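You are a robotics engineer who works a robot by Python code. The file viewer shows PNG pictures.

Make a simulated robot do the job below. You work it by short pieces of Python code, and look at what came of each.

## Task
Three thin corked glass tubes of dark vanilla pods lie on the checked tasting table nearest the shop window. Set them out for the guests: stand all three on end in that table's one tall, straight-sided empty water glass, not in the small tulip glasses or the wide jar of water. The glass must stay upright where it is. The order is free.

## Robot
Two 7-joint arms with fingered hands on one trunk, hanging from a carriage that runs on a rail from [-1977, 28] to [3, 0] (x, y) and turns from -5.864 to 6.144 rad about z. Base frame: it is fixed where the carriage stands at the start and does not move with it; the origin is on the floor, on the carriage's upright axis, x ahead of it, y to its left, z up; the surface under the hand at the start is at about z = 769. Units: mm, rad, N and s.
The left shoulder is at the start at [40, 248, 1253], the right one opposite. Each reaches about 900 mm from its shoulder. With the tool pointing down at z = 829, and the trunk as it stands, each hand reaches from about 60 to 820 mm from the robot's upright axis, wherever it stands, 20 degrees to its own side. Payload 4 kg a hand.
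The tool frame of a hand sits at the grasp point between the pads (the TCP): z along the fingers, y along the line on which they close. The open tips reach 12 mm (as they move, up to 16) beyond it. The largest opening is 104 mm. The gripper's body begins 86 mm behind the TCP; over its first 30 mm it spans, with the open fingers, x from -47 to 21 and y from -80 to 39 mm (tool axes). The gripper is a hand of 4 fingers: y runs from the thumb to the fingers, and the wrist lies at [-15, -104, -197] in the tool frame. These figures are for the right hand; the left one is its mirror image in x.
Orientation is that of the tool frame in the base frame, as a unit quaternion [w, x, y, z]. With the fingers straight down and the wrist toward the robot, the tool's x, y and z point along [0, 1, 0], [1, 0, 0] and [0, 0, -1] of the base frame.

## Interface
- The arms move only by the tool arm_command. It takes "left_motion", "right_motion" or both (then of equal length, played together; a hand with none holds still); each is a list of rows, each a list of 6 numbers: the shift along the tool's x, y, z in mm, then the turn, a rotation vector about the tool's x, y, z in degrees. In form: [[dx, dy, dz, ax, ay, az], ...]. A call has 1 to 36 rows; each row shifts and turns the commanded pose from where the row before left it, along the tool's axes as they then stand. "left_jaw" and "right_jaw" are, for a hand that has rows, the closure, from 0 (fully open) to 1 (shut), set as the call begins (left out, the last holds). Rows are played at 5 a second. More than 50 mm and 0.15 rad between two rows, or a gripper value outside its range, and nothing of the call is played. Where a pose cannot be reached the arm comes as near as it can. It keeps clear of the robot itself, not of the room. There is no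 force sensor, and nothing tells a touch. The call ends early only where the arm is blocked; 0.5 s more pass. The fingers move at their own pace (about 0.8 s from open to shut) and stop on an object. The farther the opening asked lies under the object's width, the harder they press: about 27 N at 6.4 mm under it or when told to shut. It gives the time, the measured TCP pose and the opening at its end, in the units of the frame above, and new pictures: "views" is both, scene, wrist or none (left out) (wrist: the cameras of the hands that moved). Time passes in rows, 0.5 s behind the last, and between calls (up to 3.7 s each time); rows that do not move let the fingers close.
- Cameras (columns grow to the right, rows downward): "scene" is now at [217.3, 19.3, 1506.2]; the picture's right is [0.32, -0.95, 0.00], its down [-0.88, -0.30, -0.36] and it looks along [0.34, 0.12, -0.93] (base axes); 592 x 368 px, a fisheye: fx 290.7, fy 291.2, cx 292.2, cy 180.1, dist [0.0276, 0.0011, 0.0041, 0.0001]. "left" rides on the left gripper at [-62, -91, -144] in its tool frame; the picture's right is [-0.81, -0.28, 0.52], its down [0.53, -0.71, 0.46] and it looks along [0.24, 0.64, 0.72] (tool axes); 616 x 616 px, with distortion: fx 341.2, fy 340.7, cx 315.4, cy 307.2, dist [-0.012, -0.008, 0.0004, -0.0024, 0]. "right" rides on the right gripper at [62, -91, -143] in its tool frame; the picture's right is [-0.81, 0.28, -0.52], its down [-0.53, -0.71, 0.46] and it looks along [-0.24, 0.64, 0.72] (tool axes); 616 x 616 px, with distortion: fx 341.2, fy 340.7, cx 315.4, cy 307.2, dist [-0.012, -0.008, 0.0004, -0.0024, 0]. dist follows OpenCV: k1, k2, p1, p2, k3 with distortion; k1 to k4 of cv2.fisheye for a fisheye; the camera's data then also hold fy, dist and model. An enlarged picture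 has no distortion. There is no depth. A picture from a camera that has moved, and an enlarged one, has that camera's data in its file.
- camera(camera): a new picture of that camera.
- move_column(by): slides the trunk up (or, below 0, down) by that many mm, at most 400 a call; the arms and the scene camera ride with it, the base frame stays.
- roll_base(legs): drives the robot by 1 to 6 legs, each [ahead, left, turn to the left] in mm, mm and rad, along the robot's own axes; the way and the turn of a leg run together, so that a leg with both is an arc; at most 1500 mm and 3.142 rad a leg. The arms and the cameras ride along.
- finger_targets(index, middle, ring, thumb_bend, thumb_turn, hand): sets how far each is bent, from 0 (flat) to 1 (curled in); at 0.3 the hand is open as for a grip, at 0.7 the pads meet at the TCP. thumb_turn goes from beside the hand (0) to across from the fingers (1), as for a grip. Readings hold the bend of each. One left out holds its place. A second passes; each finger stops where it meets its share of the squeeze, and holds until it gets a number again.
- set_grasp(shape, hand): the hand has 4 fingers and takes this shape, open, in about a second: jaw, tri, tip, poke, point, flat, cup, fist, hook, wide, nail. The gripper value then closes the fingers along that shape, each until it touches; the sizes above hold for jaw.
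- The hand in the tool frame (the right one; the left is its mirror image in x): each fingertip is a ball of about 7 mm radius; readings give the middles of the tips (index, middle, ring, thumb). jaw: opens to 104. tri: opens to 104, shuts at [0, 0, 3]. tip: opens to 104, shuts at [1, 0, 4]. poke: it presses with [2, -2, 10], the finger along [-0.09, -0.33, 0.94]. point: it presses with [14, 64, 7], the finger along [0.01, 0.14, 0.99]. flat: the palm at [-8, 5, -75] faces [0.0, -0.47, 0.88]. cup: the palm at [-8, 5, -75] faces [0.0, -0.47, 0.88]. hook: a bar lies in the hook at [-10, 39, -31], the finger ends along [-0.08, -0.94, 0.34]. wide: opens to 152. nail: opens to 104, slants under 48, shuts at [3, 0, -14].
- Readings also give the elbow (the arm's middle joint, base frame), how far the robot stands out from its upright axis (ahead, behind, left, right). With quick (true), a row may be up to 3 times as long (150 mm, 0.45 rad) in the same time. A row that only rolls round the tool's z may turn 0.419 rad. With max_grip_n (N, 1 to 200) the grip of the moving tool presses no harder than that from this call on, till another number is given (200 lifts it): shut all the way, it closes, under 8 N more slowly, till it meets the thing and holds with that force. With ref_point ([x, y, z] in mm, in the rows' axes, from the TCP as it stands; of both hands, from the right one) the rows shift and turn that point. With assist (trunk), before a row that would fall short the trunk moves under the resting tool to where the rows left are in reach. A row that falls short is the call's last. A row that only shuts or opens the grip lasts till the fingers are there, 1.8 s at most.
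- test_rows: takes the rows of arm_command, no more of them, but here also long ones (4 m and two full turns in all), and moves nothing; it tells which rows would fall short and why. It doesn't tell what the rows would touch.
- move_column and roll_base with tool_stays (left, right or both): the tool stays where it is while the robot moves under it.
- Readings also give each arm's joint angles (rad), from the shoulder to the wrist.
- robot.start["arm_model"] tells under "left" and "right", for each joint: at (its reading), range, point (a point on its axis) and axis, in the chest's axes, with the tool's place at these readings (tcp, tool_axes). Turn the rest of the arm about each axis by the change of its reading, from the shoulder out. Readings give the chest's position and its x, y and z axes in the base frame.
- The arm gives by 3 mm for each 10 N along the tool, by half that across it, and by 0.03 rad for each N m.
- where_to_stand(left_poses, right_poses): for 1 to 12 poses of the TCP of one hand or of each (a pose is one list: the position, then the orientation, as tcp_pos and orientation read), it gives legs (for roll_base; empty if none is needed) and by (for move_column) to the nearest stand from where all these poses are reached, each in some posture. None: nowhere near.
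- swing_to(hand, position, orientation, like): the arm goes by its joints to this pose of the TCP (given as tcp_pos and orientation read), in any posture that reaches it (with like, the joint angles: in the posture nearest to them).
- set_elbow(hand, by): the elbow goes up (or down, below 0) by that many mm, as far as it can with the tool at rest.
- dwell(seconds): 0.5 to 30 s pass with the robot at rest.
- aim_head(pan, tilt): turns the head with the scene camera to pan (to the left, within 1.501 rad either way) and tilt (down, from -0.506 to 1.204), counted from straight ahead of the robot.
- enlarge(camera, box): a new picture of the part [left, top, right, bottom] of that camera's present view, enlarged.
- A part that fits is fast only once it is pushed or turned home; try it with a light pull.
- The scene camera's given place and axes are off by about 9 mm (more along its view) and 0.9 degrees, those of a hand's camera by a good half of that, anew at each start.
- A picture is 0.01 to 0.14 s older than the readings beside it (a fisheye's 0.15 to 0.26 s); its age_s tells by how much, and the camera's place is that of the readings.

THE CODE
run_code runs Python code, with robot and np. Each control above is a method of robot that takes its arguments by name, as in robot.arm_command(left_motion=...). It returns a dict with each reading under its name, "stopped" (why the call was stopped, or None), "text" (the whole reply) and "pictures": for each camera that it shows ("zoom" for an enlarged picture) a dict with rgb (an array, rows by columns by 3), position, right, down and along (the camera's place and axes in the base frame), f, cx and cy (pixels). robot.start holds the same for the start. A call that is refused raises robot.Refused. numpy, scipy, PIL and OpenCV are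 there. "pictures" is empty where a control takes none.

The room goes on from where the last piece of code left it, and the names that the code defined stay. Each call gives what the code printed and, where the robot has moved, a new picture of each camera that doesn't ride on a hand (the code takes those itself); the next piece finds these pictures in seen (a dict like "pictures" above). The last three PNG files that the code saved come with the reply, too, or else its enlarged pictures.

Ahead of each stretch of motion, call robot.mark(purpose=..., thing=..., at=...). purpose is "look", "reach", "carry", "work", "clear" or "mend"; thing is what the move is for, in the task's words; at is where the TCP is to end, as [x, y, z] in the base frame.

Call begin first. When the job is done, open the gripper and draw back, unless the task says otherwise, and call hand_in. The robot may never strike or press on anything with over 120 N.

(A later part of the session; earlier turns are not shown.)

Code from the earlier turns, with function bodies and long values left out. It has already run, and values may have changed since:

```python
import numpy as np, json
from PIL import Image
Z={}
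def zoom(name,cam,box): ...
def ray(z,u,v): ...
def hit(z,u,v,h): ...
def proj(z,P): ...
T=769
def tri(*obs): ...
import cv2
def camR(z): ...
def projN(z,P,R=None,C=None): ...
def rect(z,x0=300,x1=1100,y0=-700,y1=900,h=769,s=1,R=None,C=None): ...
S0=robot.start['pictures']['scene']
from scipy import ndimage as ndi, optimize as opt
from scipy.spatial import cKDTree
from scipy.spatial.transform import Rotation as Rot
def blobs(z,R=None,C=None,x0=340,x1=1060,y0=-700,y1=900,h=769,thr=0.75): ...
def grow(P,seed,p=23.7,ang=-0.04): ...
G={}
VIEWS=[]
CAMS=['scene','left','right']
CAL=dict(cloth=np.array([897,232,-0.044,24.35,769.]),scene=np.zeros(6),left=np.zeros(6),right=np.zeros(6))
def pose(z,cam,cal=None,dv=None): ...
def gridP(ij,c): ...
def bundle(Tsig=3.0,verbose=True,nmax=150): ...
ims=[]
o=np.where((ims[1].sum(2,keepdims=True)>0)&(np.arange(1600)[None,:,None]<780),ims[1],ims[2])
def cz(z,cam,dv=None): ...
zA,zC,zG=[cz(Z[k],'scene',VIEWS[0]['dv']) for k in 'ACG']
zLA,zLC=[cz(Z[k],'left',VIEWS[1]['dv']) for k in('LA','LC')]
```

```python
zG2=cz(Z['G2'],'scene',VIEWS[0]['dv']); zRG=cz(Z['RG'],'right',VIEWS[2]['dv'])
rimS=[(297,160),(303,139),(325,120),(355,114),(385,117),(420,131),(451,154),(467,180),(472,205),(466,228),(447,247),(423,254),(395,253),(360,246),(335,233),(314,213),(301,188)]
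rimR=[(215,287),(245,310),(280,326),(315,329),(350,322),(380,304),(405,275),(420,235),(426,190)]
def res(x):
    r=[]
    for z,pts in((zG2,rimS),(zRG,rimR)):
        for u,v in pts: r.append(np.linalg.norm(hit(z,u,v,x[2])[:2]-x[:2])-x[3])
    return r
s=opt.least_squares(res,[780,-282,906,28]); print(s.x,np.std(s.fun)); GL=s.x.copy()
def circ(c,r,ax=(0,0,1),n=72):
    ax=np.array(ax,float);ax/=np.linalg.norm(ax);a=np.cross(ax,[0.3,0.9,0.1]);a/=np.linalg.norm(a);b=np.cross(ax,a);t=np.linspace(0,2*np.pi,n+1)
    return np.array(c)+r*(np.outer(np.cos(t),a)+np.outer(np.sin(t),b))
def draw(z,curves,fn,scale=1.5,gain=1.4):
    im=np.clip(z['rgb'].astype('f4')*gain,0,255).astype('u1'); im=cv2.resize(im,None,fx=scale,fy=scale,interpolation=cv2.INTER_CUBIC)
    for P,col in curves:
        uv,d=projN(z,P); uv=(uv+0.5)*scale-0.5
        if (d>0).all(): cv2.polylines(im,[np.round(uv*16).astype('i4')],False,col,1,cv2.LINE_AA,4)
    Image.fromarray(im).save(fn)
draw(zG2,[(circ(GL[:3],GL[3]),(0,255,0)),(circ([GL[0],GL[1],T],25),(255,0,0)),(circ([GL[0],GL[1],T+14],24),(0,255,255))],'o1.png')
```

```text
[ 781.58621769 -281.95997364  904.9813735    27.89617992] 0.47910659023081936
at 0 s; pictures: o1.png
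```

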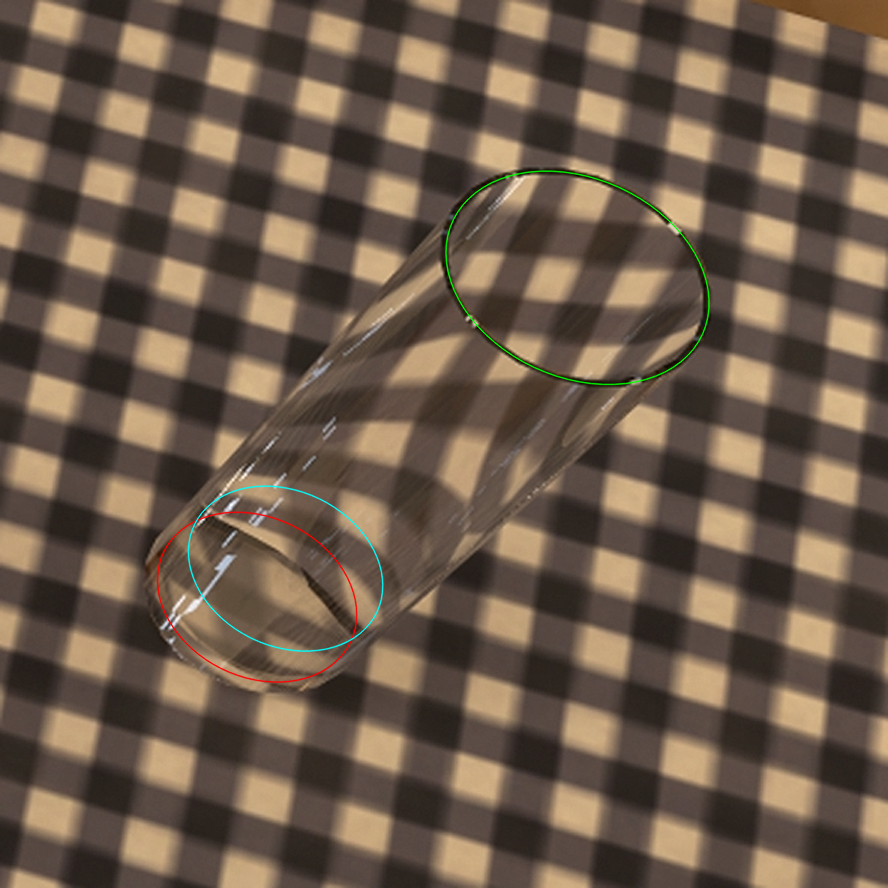

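```python
def unit(v): v=np.array(v,float); return v/np.linalg.norm(v)
def quat(R): q=Rot.from_matrix(R).as_quat(); return [q[3],q[0],q[1],q[2]]
def fromq(q): return Rot.from_quat([q[1],q[2],q[3],q[0]]).as_matrix()
def Rxz(x,z):
    x=unit(x); z=np.array(z,float); z=unit(z-x*(z@x)); return np.c_[x,np.cross(z,x),z]
TUBE=dict(A=(np.array([582,592,778.]),np.array([672.5,461.4,778])),B=(np.array([603,436,788.]),np.array([442.5,438.8,788])),C=(np.array([387.2,327.5,778.]),np.array([395,167.7,778])))
def grasp(n,s=20,dz=7):
    c,e=TUBE[n]; a=unit(c-e); return c-a*s+[0,0,dz],Rxz(a,[0,0,-1])
def place(psi,z): return np.array([GL[0],GL[1],z]),Rxz([0,0,1],[np.cos(psi),np.sin(psi),0])
def P7(p,R): return [float(v) for v in list(p)+quat(R)]
AM=robot.start['arm_model']
def fk(q,hand='left',head=0.,cz_=1251.3):
    m=AM[hand]; Rr=np.eye(3); t=np.zeros(3); pts=[]
    for i in range(7):
        p=np.array(m['point'][i]); a=np.array(m['axis'][i]); pts.append(Rr@p+t)
        Ri=Rot.from_rotvec(unit(a)*(q[i]-m['at'][i])).as_matrix(); t=Rr@(p-Ri@p)+t; Rr=Rr@Ri
    H=Rot.from_euler('z',head).as_matrix(); o=np.array([0,0,cz_])
    return H@(Rr@np.array(m['tcp'])+t)+o, H@Rr@np.array(m['tool_axes']).T, np.array(pts)@H.T+o
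def ik(p,R,q0,head=0.,cz_=1251.3,w=2.0):
    rg=np.array(AM['left']['range']); q0=np.clip(q0,rg[:,0]+1e-3,rg[:,1]-1e-3)
    def res(q):
        a,b,_=fk(q,'left',head,cz_); return np.r_[a-p,300*Rot.from_matrix(b@R.T).as_rotvec(),w*(q-q0)]
    s=opt.least_squares(res,q0,bounds=(rg[:,0],rg[:,1])); return s.x,np.linalg.norm(s.fun[:6])
poses=[P7(*grasp(n)) for n in 'ABC']+[P7(*place(0.1,z)) for z in(920,1080)]
print(robot.where_to_stand(left_poses=poses)['text'])
print(robot.where_to_stand(left_poses=poses[3:])['text'])
print(robot.where_to_stand(left_poses=poses[:3])['text'])
q0=np.array(AM['left']['at'])
for head,czz in((0,1251),(-0.5,1251),(-0.7,1251),(-0.6,1180)):
    print(head,czz)
    for n,(p,R) in [(n,grasp(n)) for n in 'ABC']+[('lo',place(0.1,920)),('hi',place(0.1,1080))]:
        q,e=ik(p,R,q0,head,czz); print('  ',n,np.round(q,2),round(e,1),'elbow',np.round(fk(q,'left',head,czz)[2][3]))
```

```text
legs: [[0.0, 0.0, -1.047]]
by: -100.0
legs: [[0.0, 0.0, -1.047]]
by: 0.0
legs: [[0.0, 0.0, -0.524]]
by: 0.0
0 1251
   A [ 0.4   0.81 -0.35  1.15  0.48 -0.9   0.69] 0.0 elbow [ 156.  476. 1049.]
   B [ 1.02  0.48 -0.32  0.21  1.12 -1.57 -2.1 ] 3.0 elbow [ 304.  390. 1123.]
   C [-0.41  0.87 -0.21  2.18  0.21 -0.97  0.78] 0.1 elbow [ -18.  491. 1042.]
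   lo [ 1.06 -0.4  -1.57  0.38 -1.24 -0.39  0.93] 86.0 elbow [ 290.   93. 1111.]
   hi [ 1.29 -0.4  -1.57  0.49 -0.66 -0.36  0.48] 42.3 elbow [ 316.   93. 1172.]
-0.5 1251
   A [ 0.41  1.74 -1.5   1.45  0.45 -0.31  2.08] 0.2 elbow [ 304.  488. 1273.]
   B [-0.2   0.9   0.52  1.03  1.5  -1.62 -1.86] 0.1 elbow [ 270.  435. 1059.]
   C [-0.08  1.8  -1.31  2.34 -0.44 -0.96  2.48] 0.1 elbow [ 319.  477. 1295.]
   lo [ 1.05  0.13 -1.55  0.67 -0.88 -0.69  0.71] 0.2 elbow [ 407.   72. 1089.]
   hi [ 1.05  0.31 -1.13  1.16 -0.53 -0.69 -0.03] 0.1 elbow [ 436.  127. 1104.]
-0.7 1251
   A [ 1.9   2.36 -2.31  1.45  0.76 -0.56  0.98] 0.1 elbow [ 200.  478. 1162.]
   B [-0.49  0.76  0.97  1.07  1.43 -1.7  -1.92] 0.1 elbow [ 279.  404. 1049.]
   C [-0.26  1.83 -1.43  2.33 -0.62 -1.12  2.84] 0.1 elbow [ 411.  399. 1301.]
   lo [ 0.89  0.48 -1.29  1.06 -0.86 -0.79  0.49] 0.1 elbow [ 453.  106. 1067.]
   hi [ 0.9   0.6  -0.99  1.43 -0.49 -0.81 -0.09] 0.1 elbow [ 473.  140. 1089.]
-0.6 1180
   A [ 1.04  2.04 -1.92  1.6   0.8  -0.39  1.53] 0.1 elbow [ 253.  494. 1233.]
   B [-0.37  0.8   0.94  1.23  1.4  -1.83 -1.75] 0.1 elbow [268. 422. 980.]
   C [ 0.35  2.09 -1.79  2.51 -0.53 -0.86  2.51] 4.8 elbow [ 297.  457. 1304.]
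   lo [ 0.95  0.41 -1.2   1.13 -0.74 -0.73  0.25] 0.1 elbow [ 443.  122. 1008.]
   hi [ 1.06  0.48 -1.02  1.39 -0.33 -0.8  -0.25] 0.1 elbow [ 467.  135. 1047.]
at 0 s; pictures: scene
```

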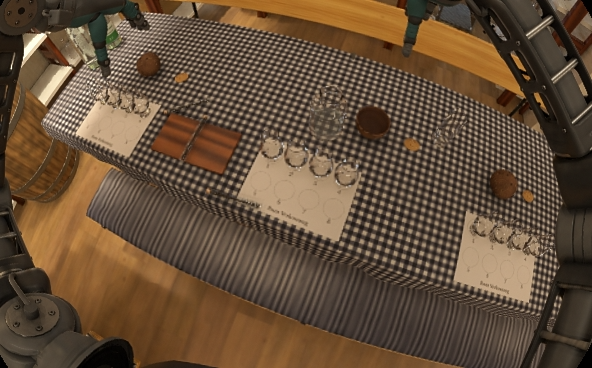

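```python
from scipy.interpolate import CubicSpline
from scipy.spatial.transform import RotationSpline
ST=dict(r=robot.start)
CMD=dict(p=np.array(robot.start['left_tcp_pos']),R=Rxz([0,1,0],[0,0,-1]))
def meas(): r=ST['r']; return np.array(r['left_tcp_pos']),fromq(r['left_orientation'])
def path(wps,start=None,vmax=42.,wmax=0.125,nmin=3,ramp=2.0):
    p0,R0=start if start is not None else (CMD['p'],CMD['R'])
    Ps=np.array([p0]+[w[0] for w in wps],float); Rs=Rot.from_matrix(np.array([R0]+[w[1] for w in wps]))
    seg=[max(np.linalg.norm(Ps[i+1]-Ps[i])/vmax,(Rs[i].inv()*Rs[i+1]).magnitude()/wmax,1e-3) for i in range(len(wps))]
    t=np.r_[0,np.cumsum(seg)]
    from scipy.interpolate import PchipInterpolator
    cs=PchipInterpolator(t,Ps); rs=RotationSpline(t,Rs)
    tt=np.linspace(0,t[-1],400); PP=cs(tt); RR=rs(tt)
    ds=np.maximum(np.linalg.norm(np.diff(PP,axis=0),axis=1)/vmax,(RR[:-1].inv()*RR[1:]).magnitude()/wmax)+1e-9
    S=np.r_[0,np.cumsum(ds)]; n=max(nmin,int(np.ceil(S[-1]+ramp)))
    k=np.arange(n)+0.5; w=np.minimum(1,np.minimum(k,n-k)/ramp) if ramp>0 else np.ones(n)
    u=np.interp(np.cumsum(w)/w.sum()*S[-1],S,tt)
    return [(cs(x),rs(x).as_matrix()) for x in u]
def rows(ps,start=None):
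    p,R=start if start is not None else (CMD['p'],CMD['R']); out=[]
    for p1,R1 in ps:
        out.append([float(v) for v in np.r_[R.T@(p1-p),np.degrees(Rot.from_matrix(R.T@R1).as_rotvec())]]); p,R=p1,R1
    return out
def report(r):
    ST['r']=r; p,R=meas()
    print('t',r['time_s'],'stopped',r['stopped'],'tcp',p,'err',np.round(p-CMD['p'],1),np.round(np.degrees(Rot.from_matrix(R@CMD['R'].T).as_rotvec()),2),'w',r['left_width'])
    print(' tips',r['left_fingertips'],'bend',r['left_bend']); print(' q',r['left_joint angles'],'elbow',r['left_elbow'],'chest',r['chest position'],r['robot x, y, heading'])
def go(ps,**kw):
    r=robot.arm_command(left_motion=rows(ps),**kw); CMD['p'],CMD['R']=np.array(ps[-1][0]),ps[-1][1]; report(r); return r
pg,Rg=grasp('C',s=22)
ps=path([(pg+[0,0,75],Rg)])
t=robot.test_rows(left_motion=rows(ps)+[[0,0,75,0,0,0]]); print(len(ps),t['text'])
robot.mark(purpose='reach',thing='vanilla tube at the near edge of the table',at=[float(v) for v in pg])
r=go(ps,left_jaw=0.62,views='both')
Z['l1']=r['pictures']['left']; Z['s1']=r['pictures']['scene']
Image.fromarray(Z['l1']['rgb']).save('l1.png')
print(r['text'])
```

```text
11 every row is in reach
left fingertips at the last pose, as now bent (base frame): [[447.0, 301.0, 781.0], [447.0, 319.0, 780.0], [447.0, 336.0, 784.0], [330.0, 302.0, 782.0]]
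t 2.7 stopped None tcp [389.2 304.8 858.7] err [ 0.9 -0.7 -1.3] [-0.08 -0.08  0.28] w 38.0
 tips [[-6.3, 26.3, 3.8], [11.1, 27.1, 3.7], [27.3, 26.8, 0.3], [0.2, -27.6, 2.8]] bend [0.55, 0.55, 0.55, 0.56, 1.0]
 q [-0.433, 0.78, -0.019, 2.342, 0.323, -1.173, 0.632] elbow [-28.1, 474.2, 1030.2] chest [1.3, 0.0, 1251.3] [-0.5, -4.2, -0.0]
time_s: 2.7
left_tcp_pos: [389.2, 304.8, 858.7]
left_orientation: [0.001, 0.688, 0.726, 0.0]
left_width: 38.0
left_shape: jaw
left_bend: [0.55, 0.55, 0.55, 0.56, 1.0]
left_fingertips: [[-6.3, 26.3, 3.8], [11.1, 27.1, 3.7], [27.3, 26.8, 0.3], [0.2, -27.6, 2.8]]
left_joint angles: [-0.433, 0.78, -0.019, 2.342, 0.323, -1.173, 0.632]
left_elbow: [-28.1, 474.2, 1030.2]
right_tcp_pos: [657.5, -38.8, 1211.8]
right_orientation: [0.0, 0.707, 0.707, 0.0]
right_width: 103.6
right_shape: jaw
right_bend: [0.3, 0.3, 0.3, 0.3, 0.97]
right_fingertips: [[5.4, 58.5, 3.0], [-11.0, 59.3, 4.1], [-27.3, 58.1, 0.0], [-0.1, -59.3, 2.9]]
right_joint angles: [1.642, 0.307, -1.239, 1.323, -2.131, 1.557, -2.215]
right_elbow: [353.7, -317.6, 1285.4]
left joints allow a turn about the tool's z of: [4.014, -1.571]
trunk travel left (down, up): [-375.0, 388.0]
robot x, y, heading: [-0.5, -4.2, -0.0]
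stands out: [735.0, 106.0, 558.0, 398.0]
chest position: [1.3, 0.0, 1251.3]
chest axes: [[1.0, 0.0, 0.0], [0.0, 1.0, -0.0001], [0.0, 0.0001, 1.0]]
head pan, tilt: [0.325, 1.201]
at 3 s; pictures: scene, l1.png
```

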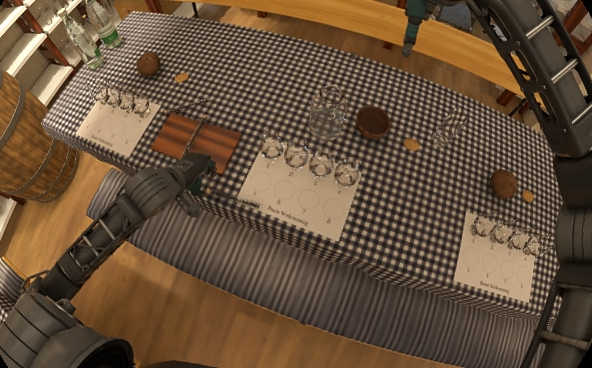

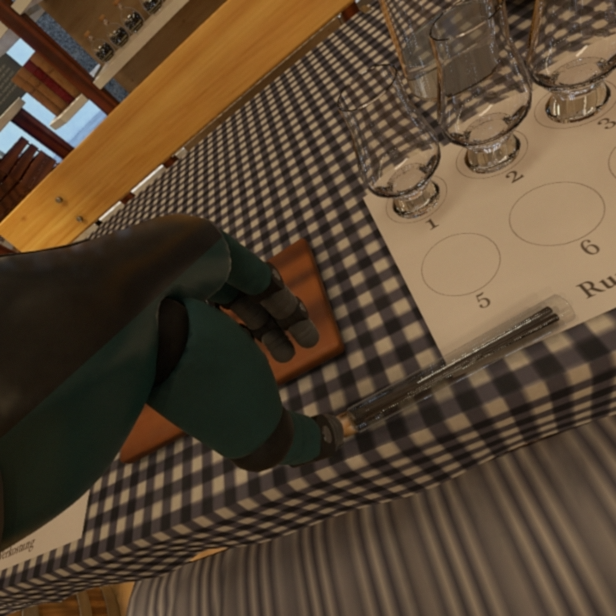

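```python
def toij(P,c):
    a=c[2]; d=P[:,:2]-c[:2]; return np.c_[d@[np.cos(a),np.sin(a)],d@[-np.sin(a),np.cos(a)]]/c[3]
def addview(z,cam,thr=0.75,sig=(0.002,0.8),add=True):
    dv=np.zeros(6); c=CAL['cloth']
    for it in range(2):
        R,C=pose(z,cam,CAL,dv); P,uv=blobs(z,R,C,h=c[4],thr=thr)
        f=toij(P,c); ij=np.round(f); e=(f-ij)*c[3]
        ok=(ij[:,0]>=-20)&(ij[:,0]<=5)&(np.linalg.norm(e,axis=1)<(9 if it==0 else 2))
        dist=np.linalg.norm(P-C,axis=1); ok&=(dist*dist/(C[2]-c[4])/z['f']<6)
        ij=ij[ok];uv=uv[ok]
        def res(d):
            R,C=pose(z,cam,CAL,d); return np.r_[(projN(z,gridP(ij,c),R,C)[0]-uv).ravel()/0.4,d[:3]/0.02,d[3:]/8]
        s=opt.least_squares(res,dv,loss='soft_l1',x_scale=[.01]*3+[5]*3); dv=s.x
    e=np.linalg.norm(s.fun[:-6].reshape(-1,2),axis=1)*0.4; k=e<max(1.0,3*np.median(e))
    print('view',cam,k.sum(),'of',len(k),'med',round(float(np.median(e)),2),np.round(np.degrees(dv[:3]),2),np.round(dv[3:],1))
    v=dict(cam=cam,z=z,uv=uv[k],ij=ij[k],dv=dv,sig=sig)
    if add: VIEWS.append(v)
    return v
V={'s0':VIEWS[0],'l0':VIEWS[1],'r0':VIEWS[2]}
V['l1']=addview(Z['l1'],'left'); bundle()
V['l1']['r']=ST['r']
zoom('l1a','left',[240,290,420,470]); zoom('l1b','left',[480,260,600,380]); zoom('s1a','scene',[165,145,265,225]);
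```

```text
view left 165 of 181 med 0.37 [-0.08 -0.21 -0.25] [-1.  -0.6  1.6]
cost 341.4162877402182 cloth [ 8.95951e+02  2.39050e+02 -4.00000e-02  2.44110e+01  7.67253e+02] +- [2.716 2.596 0.004 0.073 2.164]
scene [ 0.68 -0.24 -0.48] [-2.1  0.7 -5.6] +- [0.13 0.14 0.21] [2.4 2.4 2.8]
left [-0.02  0.53  0.02] [0.5 1.  3.2] +- [0.13 0.12 0.16] [2.  2.1 2.5]
right [ 0.34 -0.11  0.01] [ 1.8 -1.1 -4.3] +- [0.15 0.14 0.17] [2.2 2.1 2.4]
   scene 1185 0.15 [ 0.01 -0.03  0.02] [-0.1  0.   0. ]
   left 523 0.18 [-0.01  0.07  0.07] [ 0.9  0.8 -0.9]
   right 538 0.24 [ 0.02 -0.02  0.02] [ 0.  -0.   0.2]
   left 165 0.16 [-0.03 -0.04 -0.09] [-0.8 -0.9  0.8]
l1a {'position': [301.0, 239.7, 1001.6], 'right': [-0.2319, -0.8234, -0.5179], 'down': [-0.7396, 0.4951, -0.456], 'along': [0.6319, 0.2773, -0.7237], 'f': 1159.4, 'cx': 256.7, 'cy': 58.7, 'age_s': 0.107, 'rgb': (616, 616, 3)}
l1b {'position': [301.0, 239.7, 1001.6], 'right': [-0.2319, -0.8234, -0.5179], 'down': [-0.7396, 0.4951, -0.456], 'along': [0.6319, 0.2773, -0.7237], 'f': 1684.3, 'cx': -818.1, 'cy': 243.9, 'age_s': 0.107, 'rgb': (616, 616, 3)}
s1a {'position': [217.4, 19.2, 1506.2], 'right': [0.3183, -0.948, 0.0001], 'down': [-0.8835, -0.2967, -0.3624], 'along': [0.3436, 0.1152, -0.932], 'f': 1579.3, 'cx': 740.0, 'cy': 266.9, 'age_s': 0.185, 'rgb': (592, 592, 3)}
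at 3 s; pictures: 022_zoom.png, 023_zoom.png, 024_zoom.png
```

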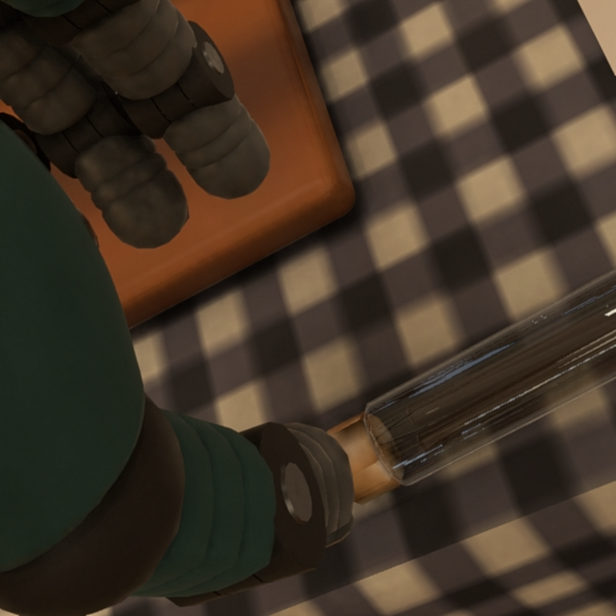

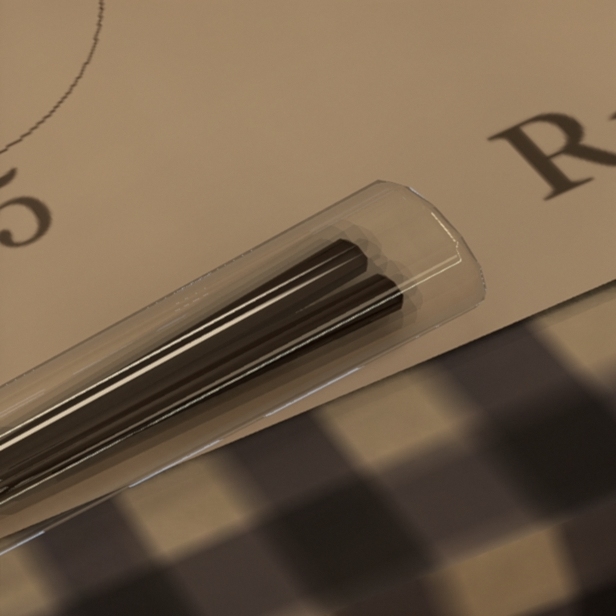

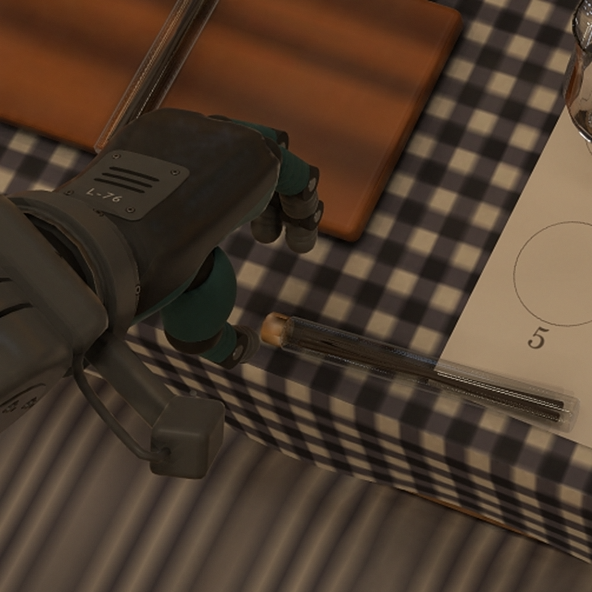

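```python
def ball(z,c,r=7.): 
    d=np.array(c)-z['position']; return circ(c,r,d)
def tipsW(r,hand='left'):
    return np.array(r[hand+'_tcp_pos'])+np.array(r[hand+'_fingertips'])@fromq(r[hand+'_orientation']).T
def tubecurves(z,c,e,r=8.8,ck=10,col=(0,255,0)):
    c=np.array(c,float);e=np.array(e,float);a=unit(e-c); n=unit(np.cross(a,c-z['position'])); l=c+a*ck
    return [(circ(l,r,a),col),(circ(e,r,a),col),(circ(c,7.4,a),col),(np.linspace(l+n*r,e+n*r,12),col),(np.linspace(l-n*r,e-n*r,12),col)]
V['s1']=addview(Z['s1'],'scene',add=False)
def ZZ(n,v): return cz(Z[n],V[v]['cam'],V[v]['dv'])
T=CAL['cloth'][4]
print('lip',tri((ZZ('l1a','l1'),384,444),(ZZ('s1a','s1'),287,333)),tri((ZZ('l1a','l1'),384,444),(ZZ('LC','l0'),402,437)))
print('end',tri((ZZ('l1b','l1'),436,240),(ZZ('s1a','s1'),573,414)))
c=hit(ZZ('LC','l0'),350,459,T+8.8); e=hit(ZZ('l1b','l1'),436,240,T+9); print(c,e,np.linalg.norm(c-e))
for n,v in(('l1a','l1'),('s1a','s1'),('l1b','l1')):
    z=ZZ(n,v); draw(z,[(ball(z,t),(255,0,0)) for t in tipsW(ST['r'])]+tubecurves(z,c,e),n+'.png',gain=1.8)
```

```text
view scene 746 of 746 med 0.21 [0.01 0.08 0.06] [0.7 0.  1.3]
lip (array([389.3, 322.7, 768.6]), [1.5, 1.5]) (array([386. , 319.8, 779.7]), [0.6, 0.6])
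end (array([394.3, 169.4, 774.6]), [0.7, 0.7])
[386.23723609 330.33778132 776.0530941 ] [392.88921597 169.81434752 776.2530941 ] 160.66132587984183
at 3 s; pictures: l1a.png, s1a.png, l1b.png
```

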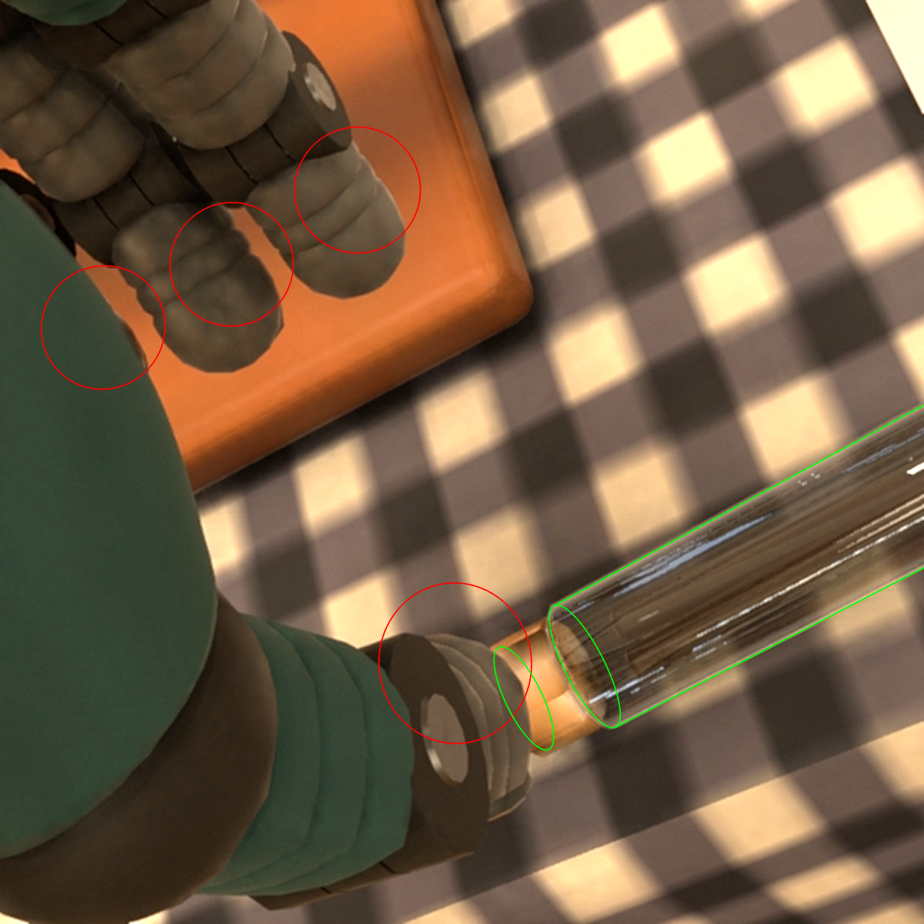

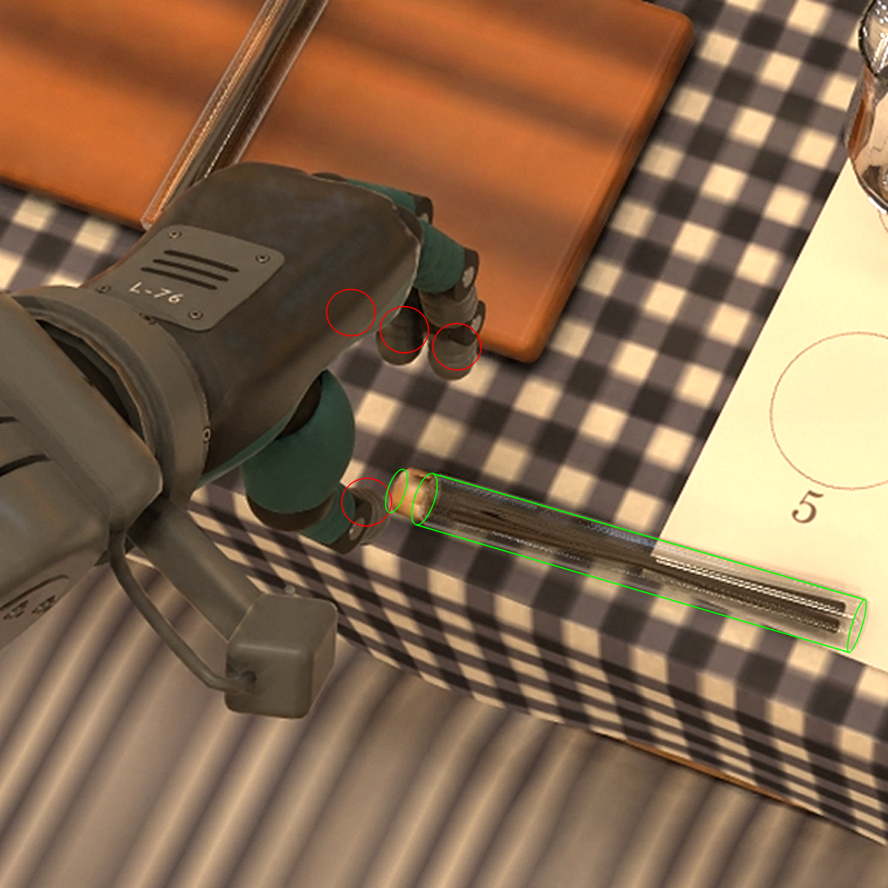

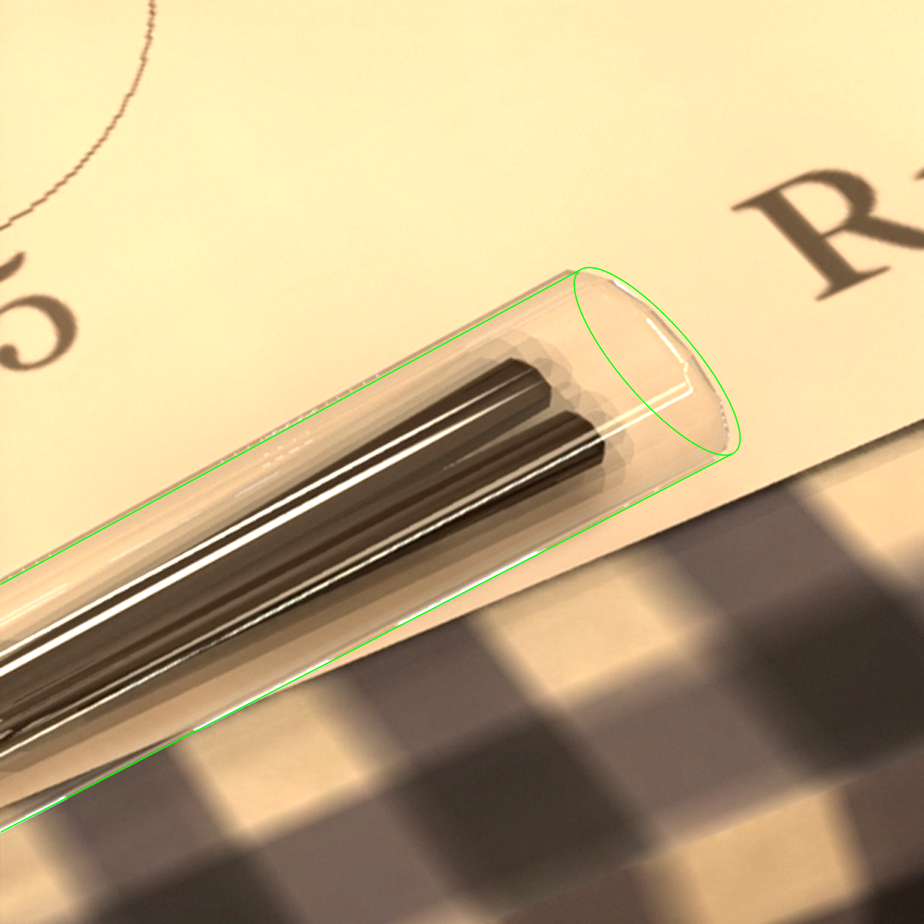

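```python
zoom('s1r','scene',[385,15,435,65]); zoom('r1a','right',[300,260,390,350]); zoom('s1t','scene',[185,150,235,200])
V['r1']=V['r0']
for n,v,h in(('s1r','s1','right'),('r1a','r1','right'),('s1t','s1','left')):
    z=ZZ(n,v); draw(z,[(ball(z,t),(255,0,0)) for t in tipsW(ST['r'],h)],n+'.png',scale=1,gain=2)
```

```text
s1r {'position': [217.4, 19.2, 1506.2], 'right': [0.3183, -0.948, 0.0001], 'down': [-0.8835, -0.2967, -0.3624], 'along': [0.3436, 0.1152, -0.932], 'f': 2208.4, 'cx': -745.1, 'cy': 1529.1, 'age_s': 0.185, 'rgb': (592, 592, 3)}
r1a {'position': [565.9, 23.6, 1353.0], 'right': [0.2767, -0.81, 0.5171], 'down': [-0.7128, -0.5338, -0.4547], 'along': [0.6444, -0.2427, -0.7251], 'f': 2328.8, 'cx': 105.1, 'cy': 323.2, 'age_s': 0.102, 'rgb': (616, 616, 3)}
s1t {'position': [217.4, 19.2, 1506.2], 'right': [0.3183, -0.948, 0.0001], 'down': [-0.8835, -0.2967, -0.3624], 'along': [0.3436, 0.1152, -0.932], 'f': 2208.4, 'cx': 942.1, 'cy': 336.3, 'age_s': 0.185, 'rgb': (592, 592, 3)}
at 3 s; pictures: s1r.png, r1a.png, s1t.png
```

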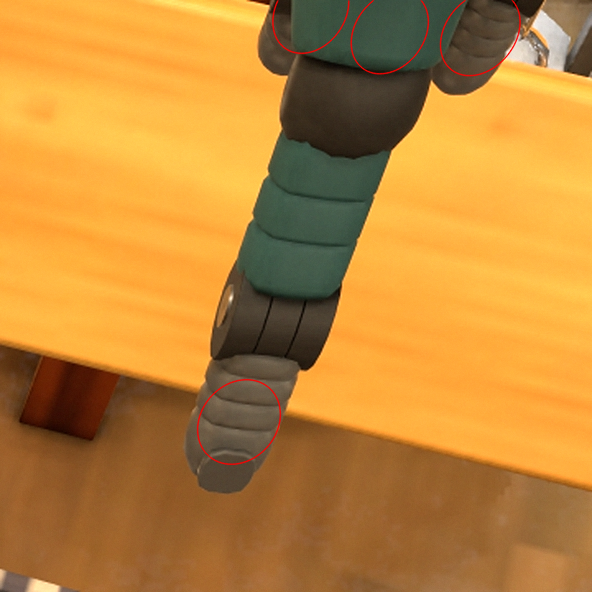

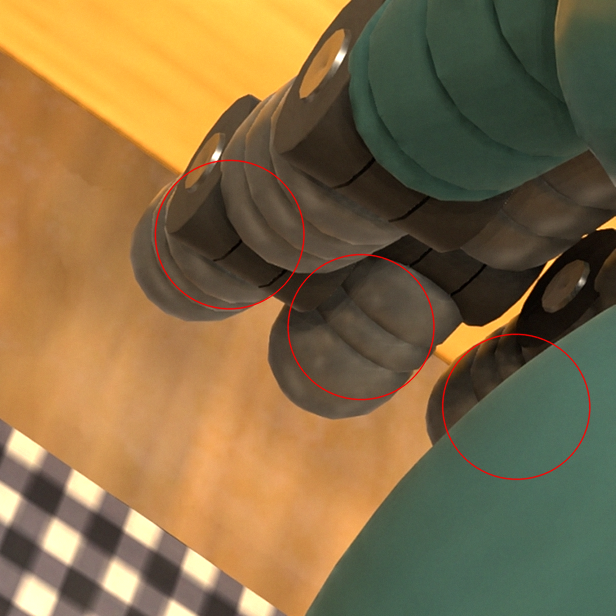

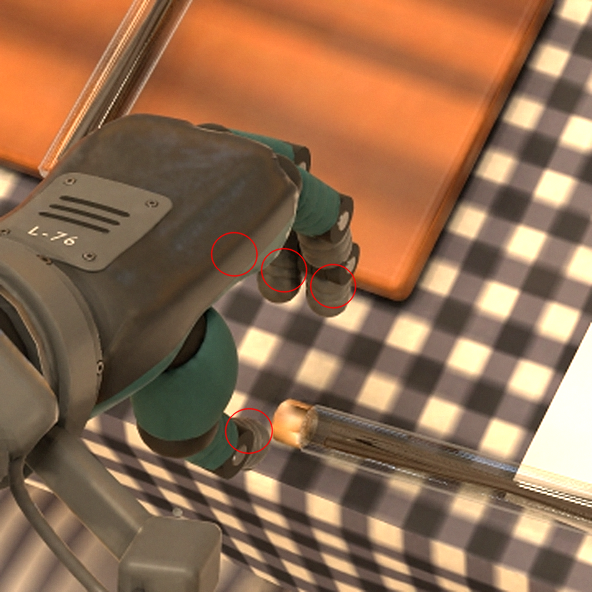

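```python
TIPS=[]
def addtip(zn,vn,hand,i,uv,r=None):
    r=ST['r'] if r is None else r
    TIPS.append(dict(z=Z[zn],v=V[vn],i=i,uv=np.array(uv,float),P=tipsW(r,hand)[i],R=fromq(r[hand+'_orientation']),n=zn))
addtip('s1r','s0','right',3,(228,445));addtip('s1r','s0','right',2,(465,55));addtip('s1r','s0','right',0,(296,36))
addtip('r1a','r0','right',0,(204,249));addtip('r1a','r0','right',1,(339,347))
addtip('l1a','l1','left',0,(228,158));addtip('l1a','l1','left',1,(148,208))
addtip('s1t','s0','left',0,(328,296));addtip('s1t','s0','left',1,(279,282));addtip('s1t','s0','left',3,(249,439))
CAL['ext']=np.zeros(2)
def bundle(Tsig=3.0,verbose=True,nmax=100):
    rng=np.random.default_rng(0)
    sub=[rng.permutation(len(v['uv']))[:nmax] for v in VIEWS]
    vi={id(v):i for i,v in enumerate(VIEWS)}
    def un(x): return dict(cloth=x[:5],scene=x[5:11],left=x[11:17],right=x[17:23],ext=x[23:25]),x[25:].reshape(-1,6)
    def tipres(cal,dv):
        o=[]
        for t in TIPS:
            R,C=pose(t['z'],t['v']['cam'],cal,dv[vi[id(t['v'])]])
            P=t['P']+t['R']@np.array([0,cal['ext'][1]*(1 if t['i']==3 else -1),cal['ext'][0]])
            uv,d=projN(t['z'],P,R,C); o.append((uv-t['uv'])*d/t['z']['f'])
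        return np.array(o)
    def res(x):
        cal,dv=un(x); r=[]
        for v,d,s in zip(VIEWS,dv,sub):
            R,C=pose(v['z'],v['cam'],cal,d)
            e=(projN(v['z'],gridP(v['ij'][s],cal['cloth']),R,C)[0]-v['uv'][s]).ravel()/0.4
            r.append(np.sign(e)*np.sqrt(2*(np.sqrt(1+e*e)-1)))
            sg=v.get('sig',(0.002,0.8))
            r.append(d[:3]/sg[0]); r.append(d[3:]/sg[1])
        r.append(cal['scene'][:3]/0.010);r.append(cal['scene'][3:]/np.array([5,5,8]))
        for c in('left','right'): r.append(cal[c][:3]/0.006);r.append(cal[c][3:]/np.array([3,3,4.5]))
        r.append([(cal['cloth'][4]-769)/Tsig]); r.append(tipres(cal,dv).ravel()/1.0); r.append(cal['ext']/1.5)
        return np.concatenate(r)
    x0=np.concatenate([CAL[k] for k in['cloth']+CAMS+['ext']]+[v.get('dv',np.zeros(6)) for v in VIEWS])
    s=opt.least_squares(res,x0,x_scale='jac'); cal,dv=un(s.x); CAL.update(cal)
    sd=np.sqrt(np.diag(np.linalg.inv(s.jac.T@s.jac)))
    for v,d in zip(VIEWS,dv): v['dv']=d
    if verbose:
        print('cost',s.cost,'cloth',np.round(cal['cloth'],3),'+-',np.round(sd[:5],3),'ext',np.round(cal['ext'],1),np.round(sd[23:25],1))
        for i,c in enumerate(CAMS): print(c,np.round(np.degrees(cal[c][:3]),2),np.round(cal[c][3:],1),'+-',np.round(np.degrees(sd[5+6*i:8+6*i]),2),np.round(sd[8+6*i:11+6*i],1))
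        for v in VIEWS:
            R,C=pose(v['z'],v['cam'],CAL,v['dv']); e=projN(v['z'],gridP(v['ij'],cal['cloth']),R,C)[0]-v['uv']
            print('  ',v['cam'],len(e),round(float(np.median(np.abs(e))),2),np.round(np.degrees(v['dv'][:3]),2),np.round(v['dv'][3:],1))
        print('tips',np.round(tipres(cal,dv),1).tolist())
bundle()
T=CAL['cloth'][4]
c=hit(ZZ('LC','l0'),350,459,T+8.8); l=hit(ZZ('l1a','l1'),389,444,T+8.8); e=hit(ZZ('l1b','l1'),435,240,T+9); print(T,c,l,e)
```

```text
cost 234.3426207282144 cloth [ 8.97060e+02  2.37543e+02 -3.90000e-02  2.43650e+01  7.69542e+02] +- [1.548 0.68  0.002 0.05  1.694] ext [1.2 0.6] [1.2 0.5]
scene [ 0.57 -0.25 -0.5 ] [-0.2 -3.2 -6.5] +- [0.13 0.12 0.14] [1.2 1.3 1.5]
left [-0.02  0.47 -0.03] [ 1.2 -2.1  3. ] +- [0.1  0.09 0.1 ] [1.  0.9 1.4]
right [ 0.42 -0.09 -0.03] [ 3.3 -1.6 -3.9] +- [0.13 0.12 0.12] [1.1 1.1 1.4]
   scene 1185 0.15 [ 0.01 -0.02  0.02] [0.  0.  0.1]
   left 523 0.18 [-0.01  0.09  0.06] [ 0.6  0.8 -0.8]
   right 538 0.24 [ 0.02 -0.03  0.03] [ 0.1 -0.1  0.3]
   left 165 0.16 [-0.03 -0.06 -0.08] [-0.4 -1.   0.8]
tips [[-0.5, -1.0], [0.2, 0.1], [0.2, -0.6], [-0.1, 0.5], [-0.5, -0.1], [2.0, -1.0], [1.4, -1.2], [-0.6, 0.3], [-0.6, -0.3], [-1.7, -0.2]]
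769.5418812941487 [388.11257664 328.17434561 778.34188129] [388.65499878 318.05285662 778.34188129] [395.21474534 168.19220939 778.54188129]
at 3 s; pictures: none, as the robot has not moved
```

```python
TUBE['C']=(np.array([388.1,328.2,778.4]),np.array([395.2,168.2,778.5]))
pg,Rg=grasp('C',s=17,dz=5.2)
off=np.array([0.7,-0.6,-1.0])
ps=path([(pg-off,Rg)],vmax=22,ramp=1.5); print(len(ps),pg)
r=go(ps,views='both')
Z['l2']=r['pictures']['left']; Z['s2']=r['pictures']['scene']
V['l2']=addview(Z['l2'],'left'); V['s2']=V['s0']
zoom('l2a','left',[240,290,420,470]); zoom('s2a','scene',[180,165,240,225])
for n,v in(('l2a','l2'),('s2a','s2')):
    z=ZZ(n,v); draw(z,[(ball(z,t),(255,0,0)) for t in tipsW(ST['r'])]+tubecurves(z,*TUBE['C']),n+'.png',gain=2)
```

```text
5 [388.85363321 311.21671633 783.61061455]
t 4.2 stopped None tcp [389.1 312.3 785.1] err [0.9 0.5 0.5] [ 0.04  0.   -0.11] w 38.0
 tips [[-6.3, 26.3, 3.8], [11.1, 27.1, 3.7], [27.3, 26.8, 0.3], [0.2, -27.6, 2.8]] bend [0.55, 0.55, 0.55, 0.56, 1.0]
 q [-0.447, 0.731, -0.113, 2.164, 0.225, -0.979, 0.618] elbow [-37.5, 460.6, 1019.2] chest [1.3, 0.1, 1251.5] [-0.5, -4.2, -0.0]
view left 95 of 101 med 0.22 [-0.05  0.08 -0.11] [-3.1 -0.8  2.9]
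l2a {'position': [300.6, 245.7, 926.7], 'right': [-0.2421, -0.8204, -0.5181], 'down': [-0.7355, 0.5034, -0.4534], 'along': [0.6327, 0.2712, -0.7253], 'f': 1159.4, 'cx': 256.7, 'cy': 58.7, 'age_s': 0.106, 'rgb': (616, 616, 3)}
s2a {'position': [217.3, 19.3, 1506.4], 'right': [0.3183, -0.948, 0.0], 'down': [-0.8836, -0.2966, -0.3624], 'along': [0.3435, 0.1154, -0.932], 'f': 2208.4, 'cx': 946.0, 'cy': 176.4, 'age_s': 0.183, 'rgb': (592, 592, 3)}
at 4 s; pictures: scene, l2a.png, s2a.png
```

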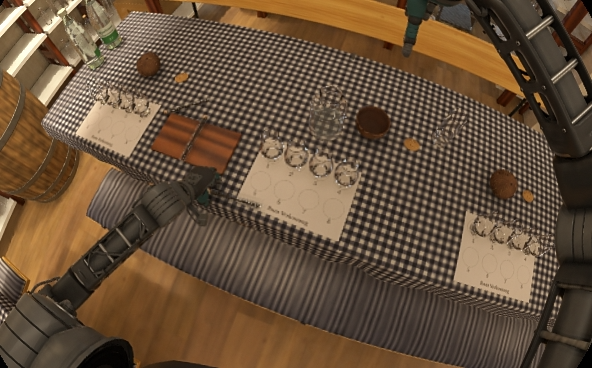

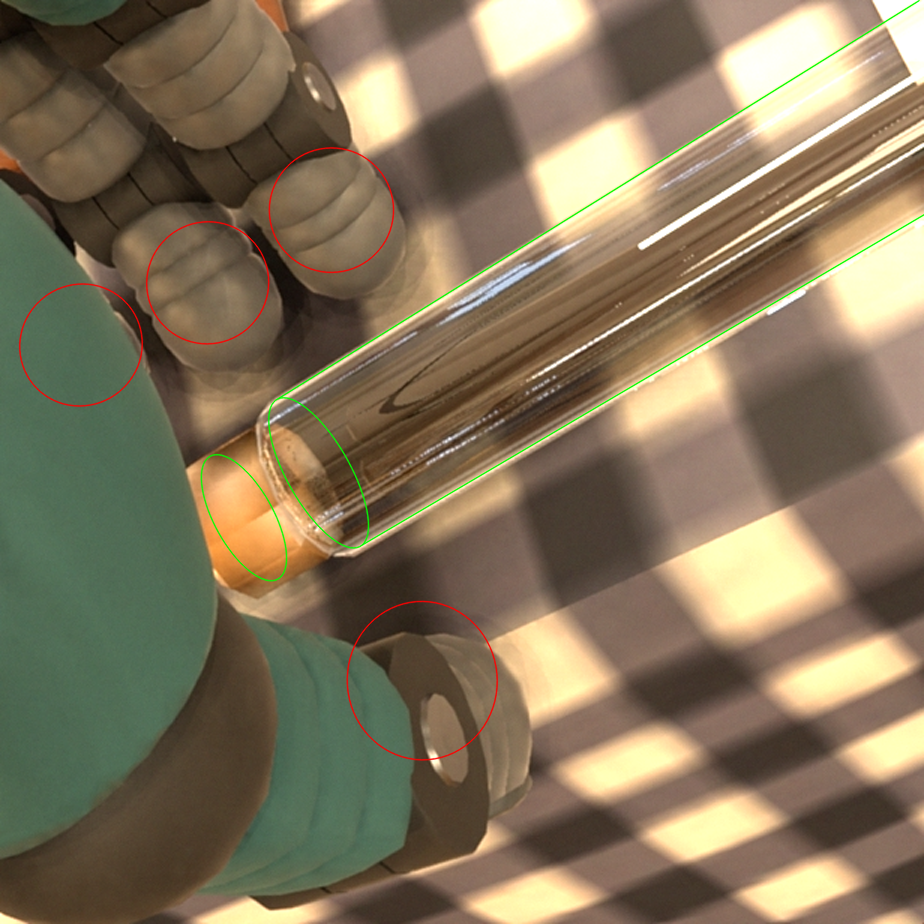

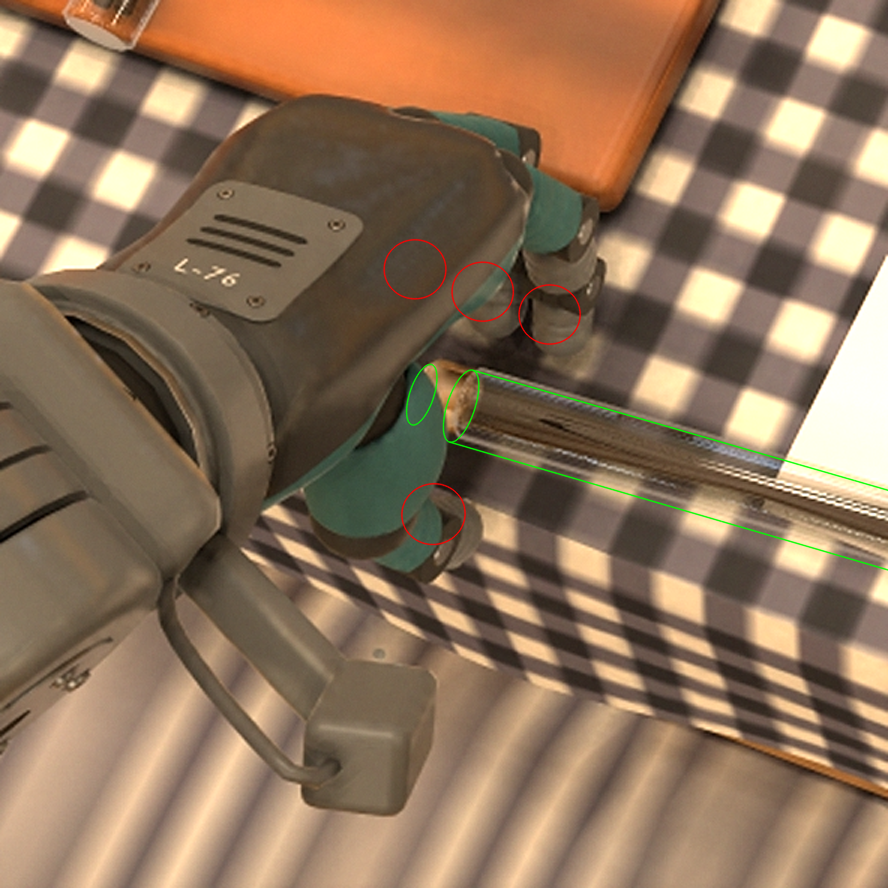

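```python
V['l2']['r']=ST['r']
addtip('s2a','s0','left',0,(563/1.5,330/1.5)); addtip('s2a','s0','left',3,(452/1.5,527/1.5))
bundle(); T=CAL['cloth'][4]
print('index',tri((ZZ('l2a','l2'),228,158),(ZZ('s2a','s2'),563/1.5,330/1.5)),tipsW(ST['r']).round(1))
print('lip',hit(ZZ('l2a','l2'),304/1.5,478/1.5,T+8.8),tri((ZZ('l2a','l2'),304/1.5,478/1.5),(ZZ('s2a','s2'),462/1.5,405/1.5)))
print('end',hit(ZZ('l1b','l1'),435,240,T+9))
```

```text
cost 272.4413957045968 cloth [ 8.98743e+02  2.37403e+02 -4.20000e-02  2.44120e+01  7.68513e+02] +- [1.377e+00 6.670e-01 1.000e-03 4.500e-02 1.609e+00] ext [1.  0.5] [1.2 0.4]
scene [ 0.55 -0.18 -0.33] [-1.9 -3.9 -7. ] +- [0.13 0.12 0.14] [1.1 1.3 1.5]
left [0.09 0.54 0.1 ] [ 0.3 -1.3  3. ] +- [0.08 0.08 0.09] [0.9 0.9 1.3]
right [ 0.34 -0.01  0.08] [ 3.1 -2.1 -3.8] +- [0.13 0.12 0.12] [1.1 1.1 1.3]
   scene 1185 0.15 [ 0.01 -0.02  0.01] [0.  0.1 0.1]
   left 523 0.18 [0.01 0.06 0.07] [ 1.4  1.1 -1.2]
   right 538 0.24 [ 0.02 -0.03  0.01] [ 0.1 -0.1  0.3]
   left 165 0.15 [-0.02 -0.04 -0.06] [ 0.4 -0.6  0.2]
   left 95 0.08 [-0.03  0.   -0.05] [-1.6 -0.6  1. ]
tips [[-0.1, -0.7], [0.2, 0.1], [0.2, -0.5], [-0.1, 0.5], [-0.4, -0.1], [2.8, -1.4], [2.1, -1.6], [0.4, 1.3], [0.4, 0.7], [-0.7, 1.0], [-2.3, -1.9], [-2.8, -2.2]]
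index (array([414.9, 307.3, 776.8]), [1.8, 1.8]) [[415.6 307.1 781.3]
 [415.7 324.5 781.4]
 [414.7 340.7 784.8]
 [361.5 311.3 782.3]]
lip [389.89153516 321.08293029 777.31319241] (array([389.5, 320.1, 778.1]), [0.6, 0.6])
end [395.65805603 169.32119806 777.51319241]
at 4 s; pictures: none, as the robot has not moved
```

```python
r=go([(CMD['p']+[0.3,0,-1.0],CMD['R'])]*3,left_jaw=1.0,max_grip_n=12,views='both')
Z['l3']=r['pictures']['left']
V['l3']=addview(Z['l3'],'left',add=False)
zoom('l3a','left',[240,290,420,470])
Image.fromarray(Z['l3']['rgb']).save('l3.png')
z=ZZ('l3a','l3'); draw(z,[(ball(z,t),(255,0,0)) for t in tipsW(ST['r'])],'l3a.png',gain=2)
```

```text
t 5.3 stopped None tcp [389.3 311.2 783.2] err [ 0.8 -0.6 -0.4] [ 0.04  0.   -0.11] w 12.2
 tips [[-5.8, 14.2, 3.4], [10.7, 12.3, 5.3], [27.3, 12.3, 0.1], [-0.2, -16.4, 3.1]] bend [0.64, 0.66, 0.67, 0.64, 1.0]
 q [-0.447, 0.728, -0.117, 2.162, 0.222, -0.979, 0.618] elbow [-38.6, 459.3, 1019.3] chest [1.3, 0.1, 1251.5] [-0.6, -4.2, -0.0]
view left 93 of 102 med 0.23 [ 0.05  0.23 -0.25] [-3.1 -0.1  0.9]
l3a {'position': [300.8, 245.2, 927.2], 'right': [-0.2391, -0.8222, -0.5166], 'down': [-0.7355, 0.5007, -0.4565], 'along': [0.6339, 0.2709, -0.7244], 'f': 1159.4, 'cx': 256.7, 'cy': 58.7, 'age_s': 0.11, 'rgb': (616, 616, 3)}
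at 5 s; pictures: scene, l3.png, l3a.png
```

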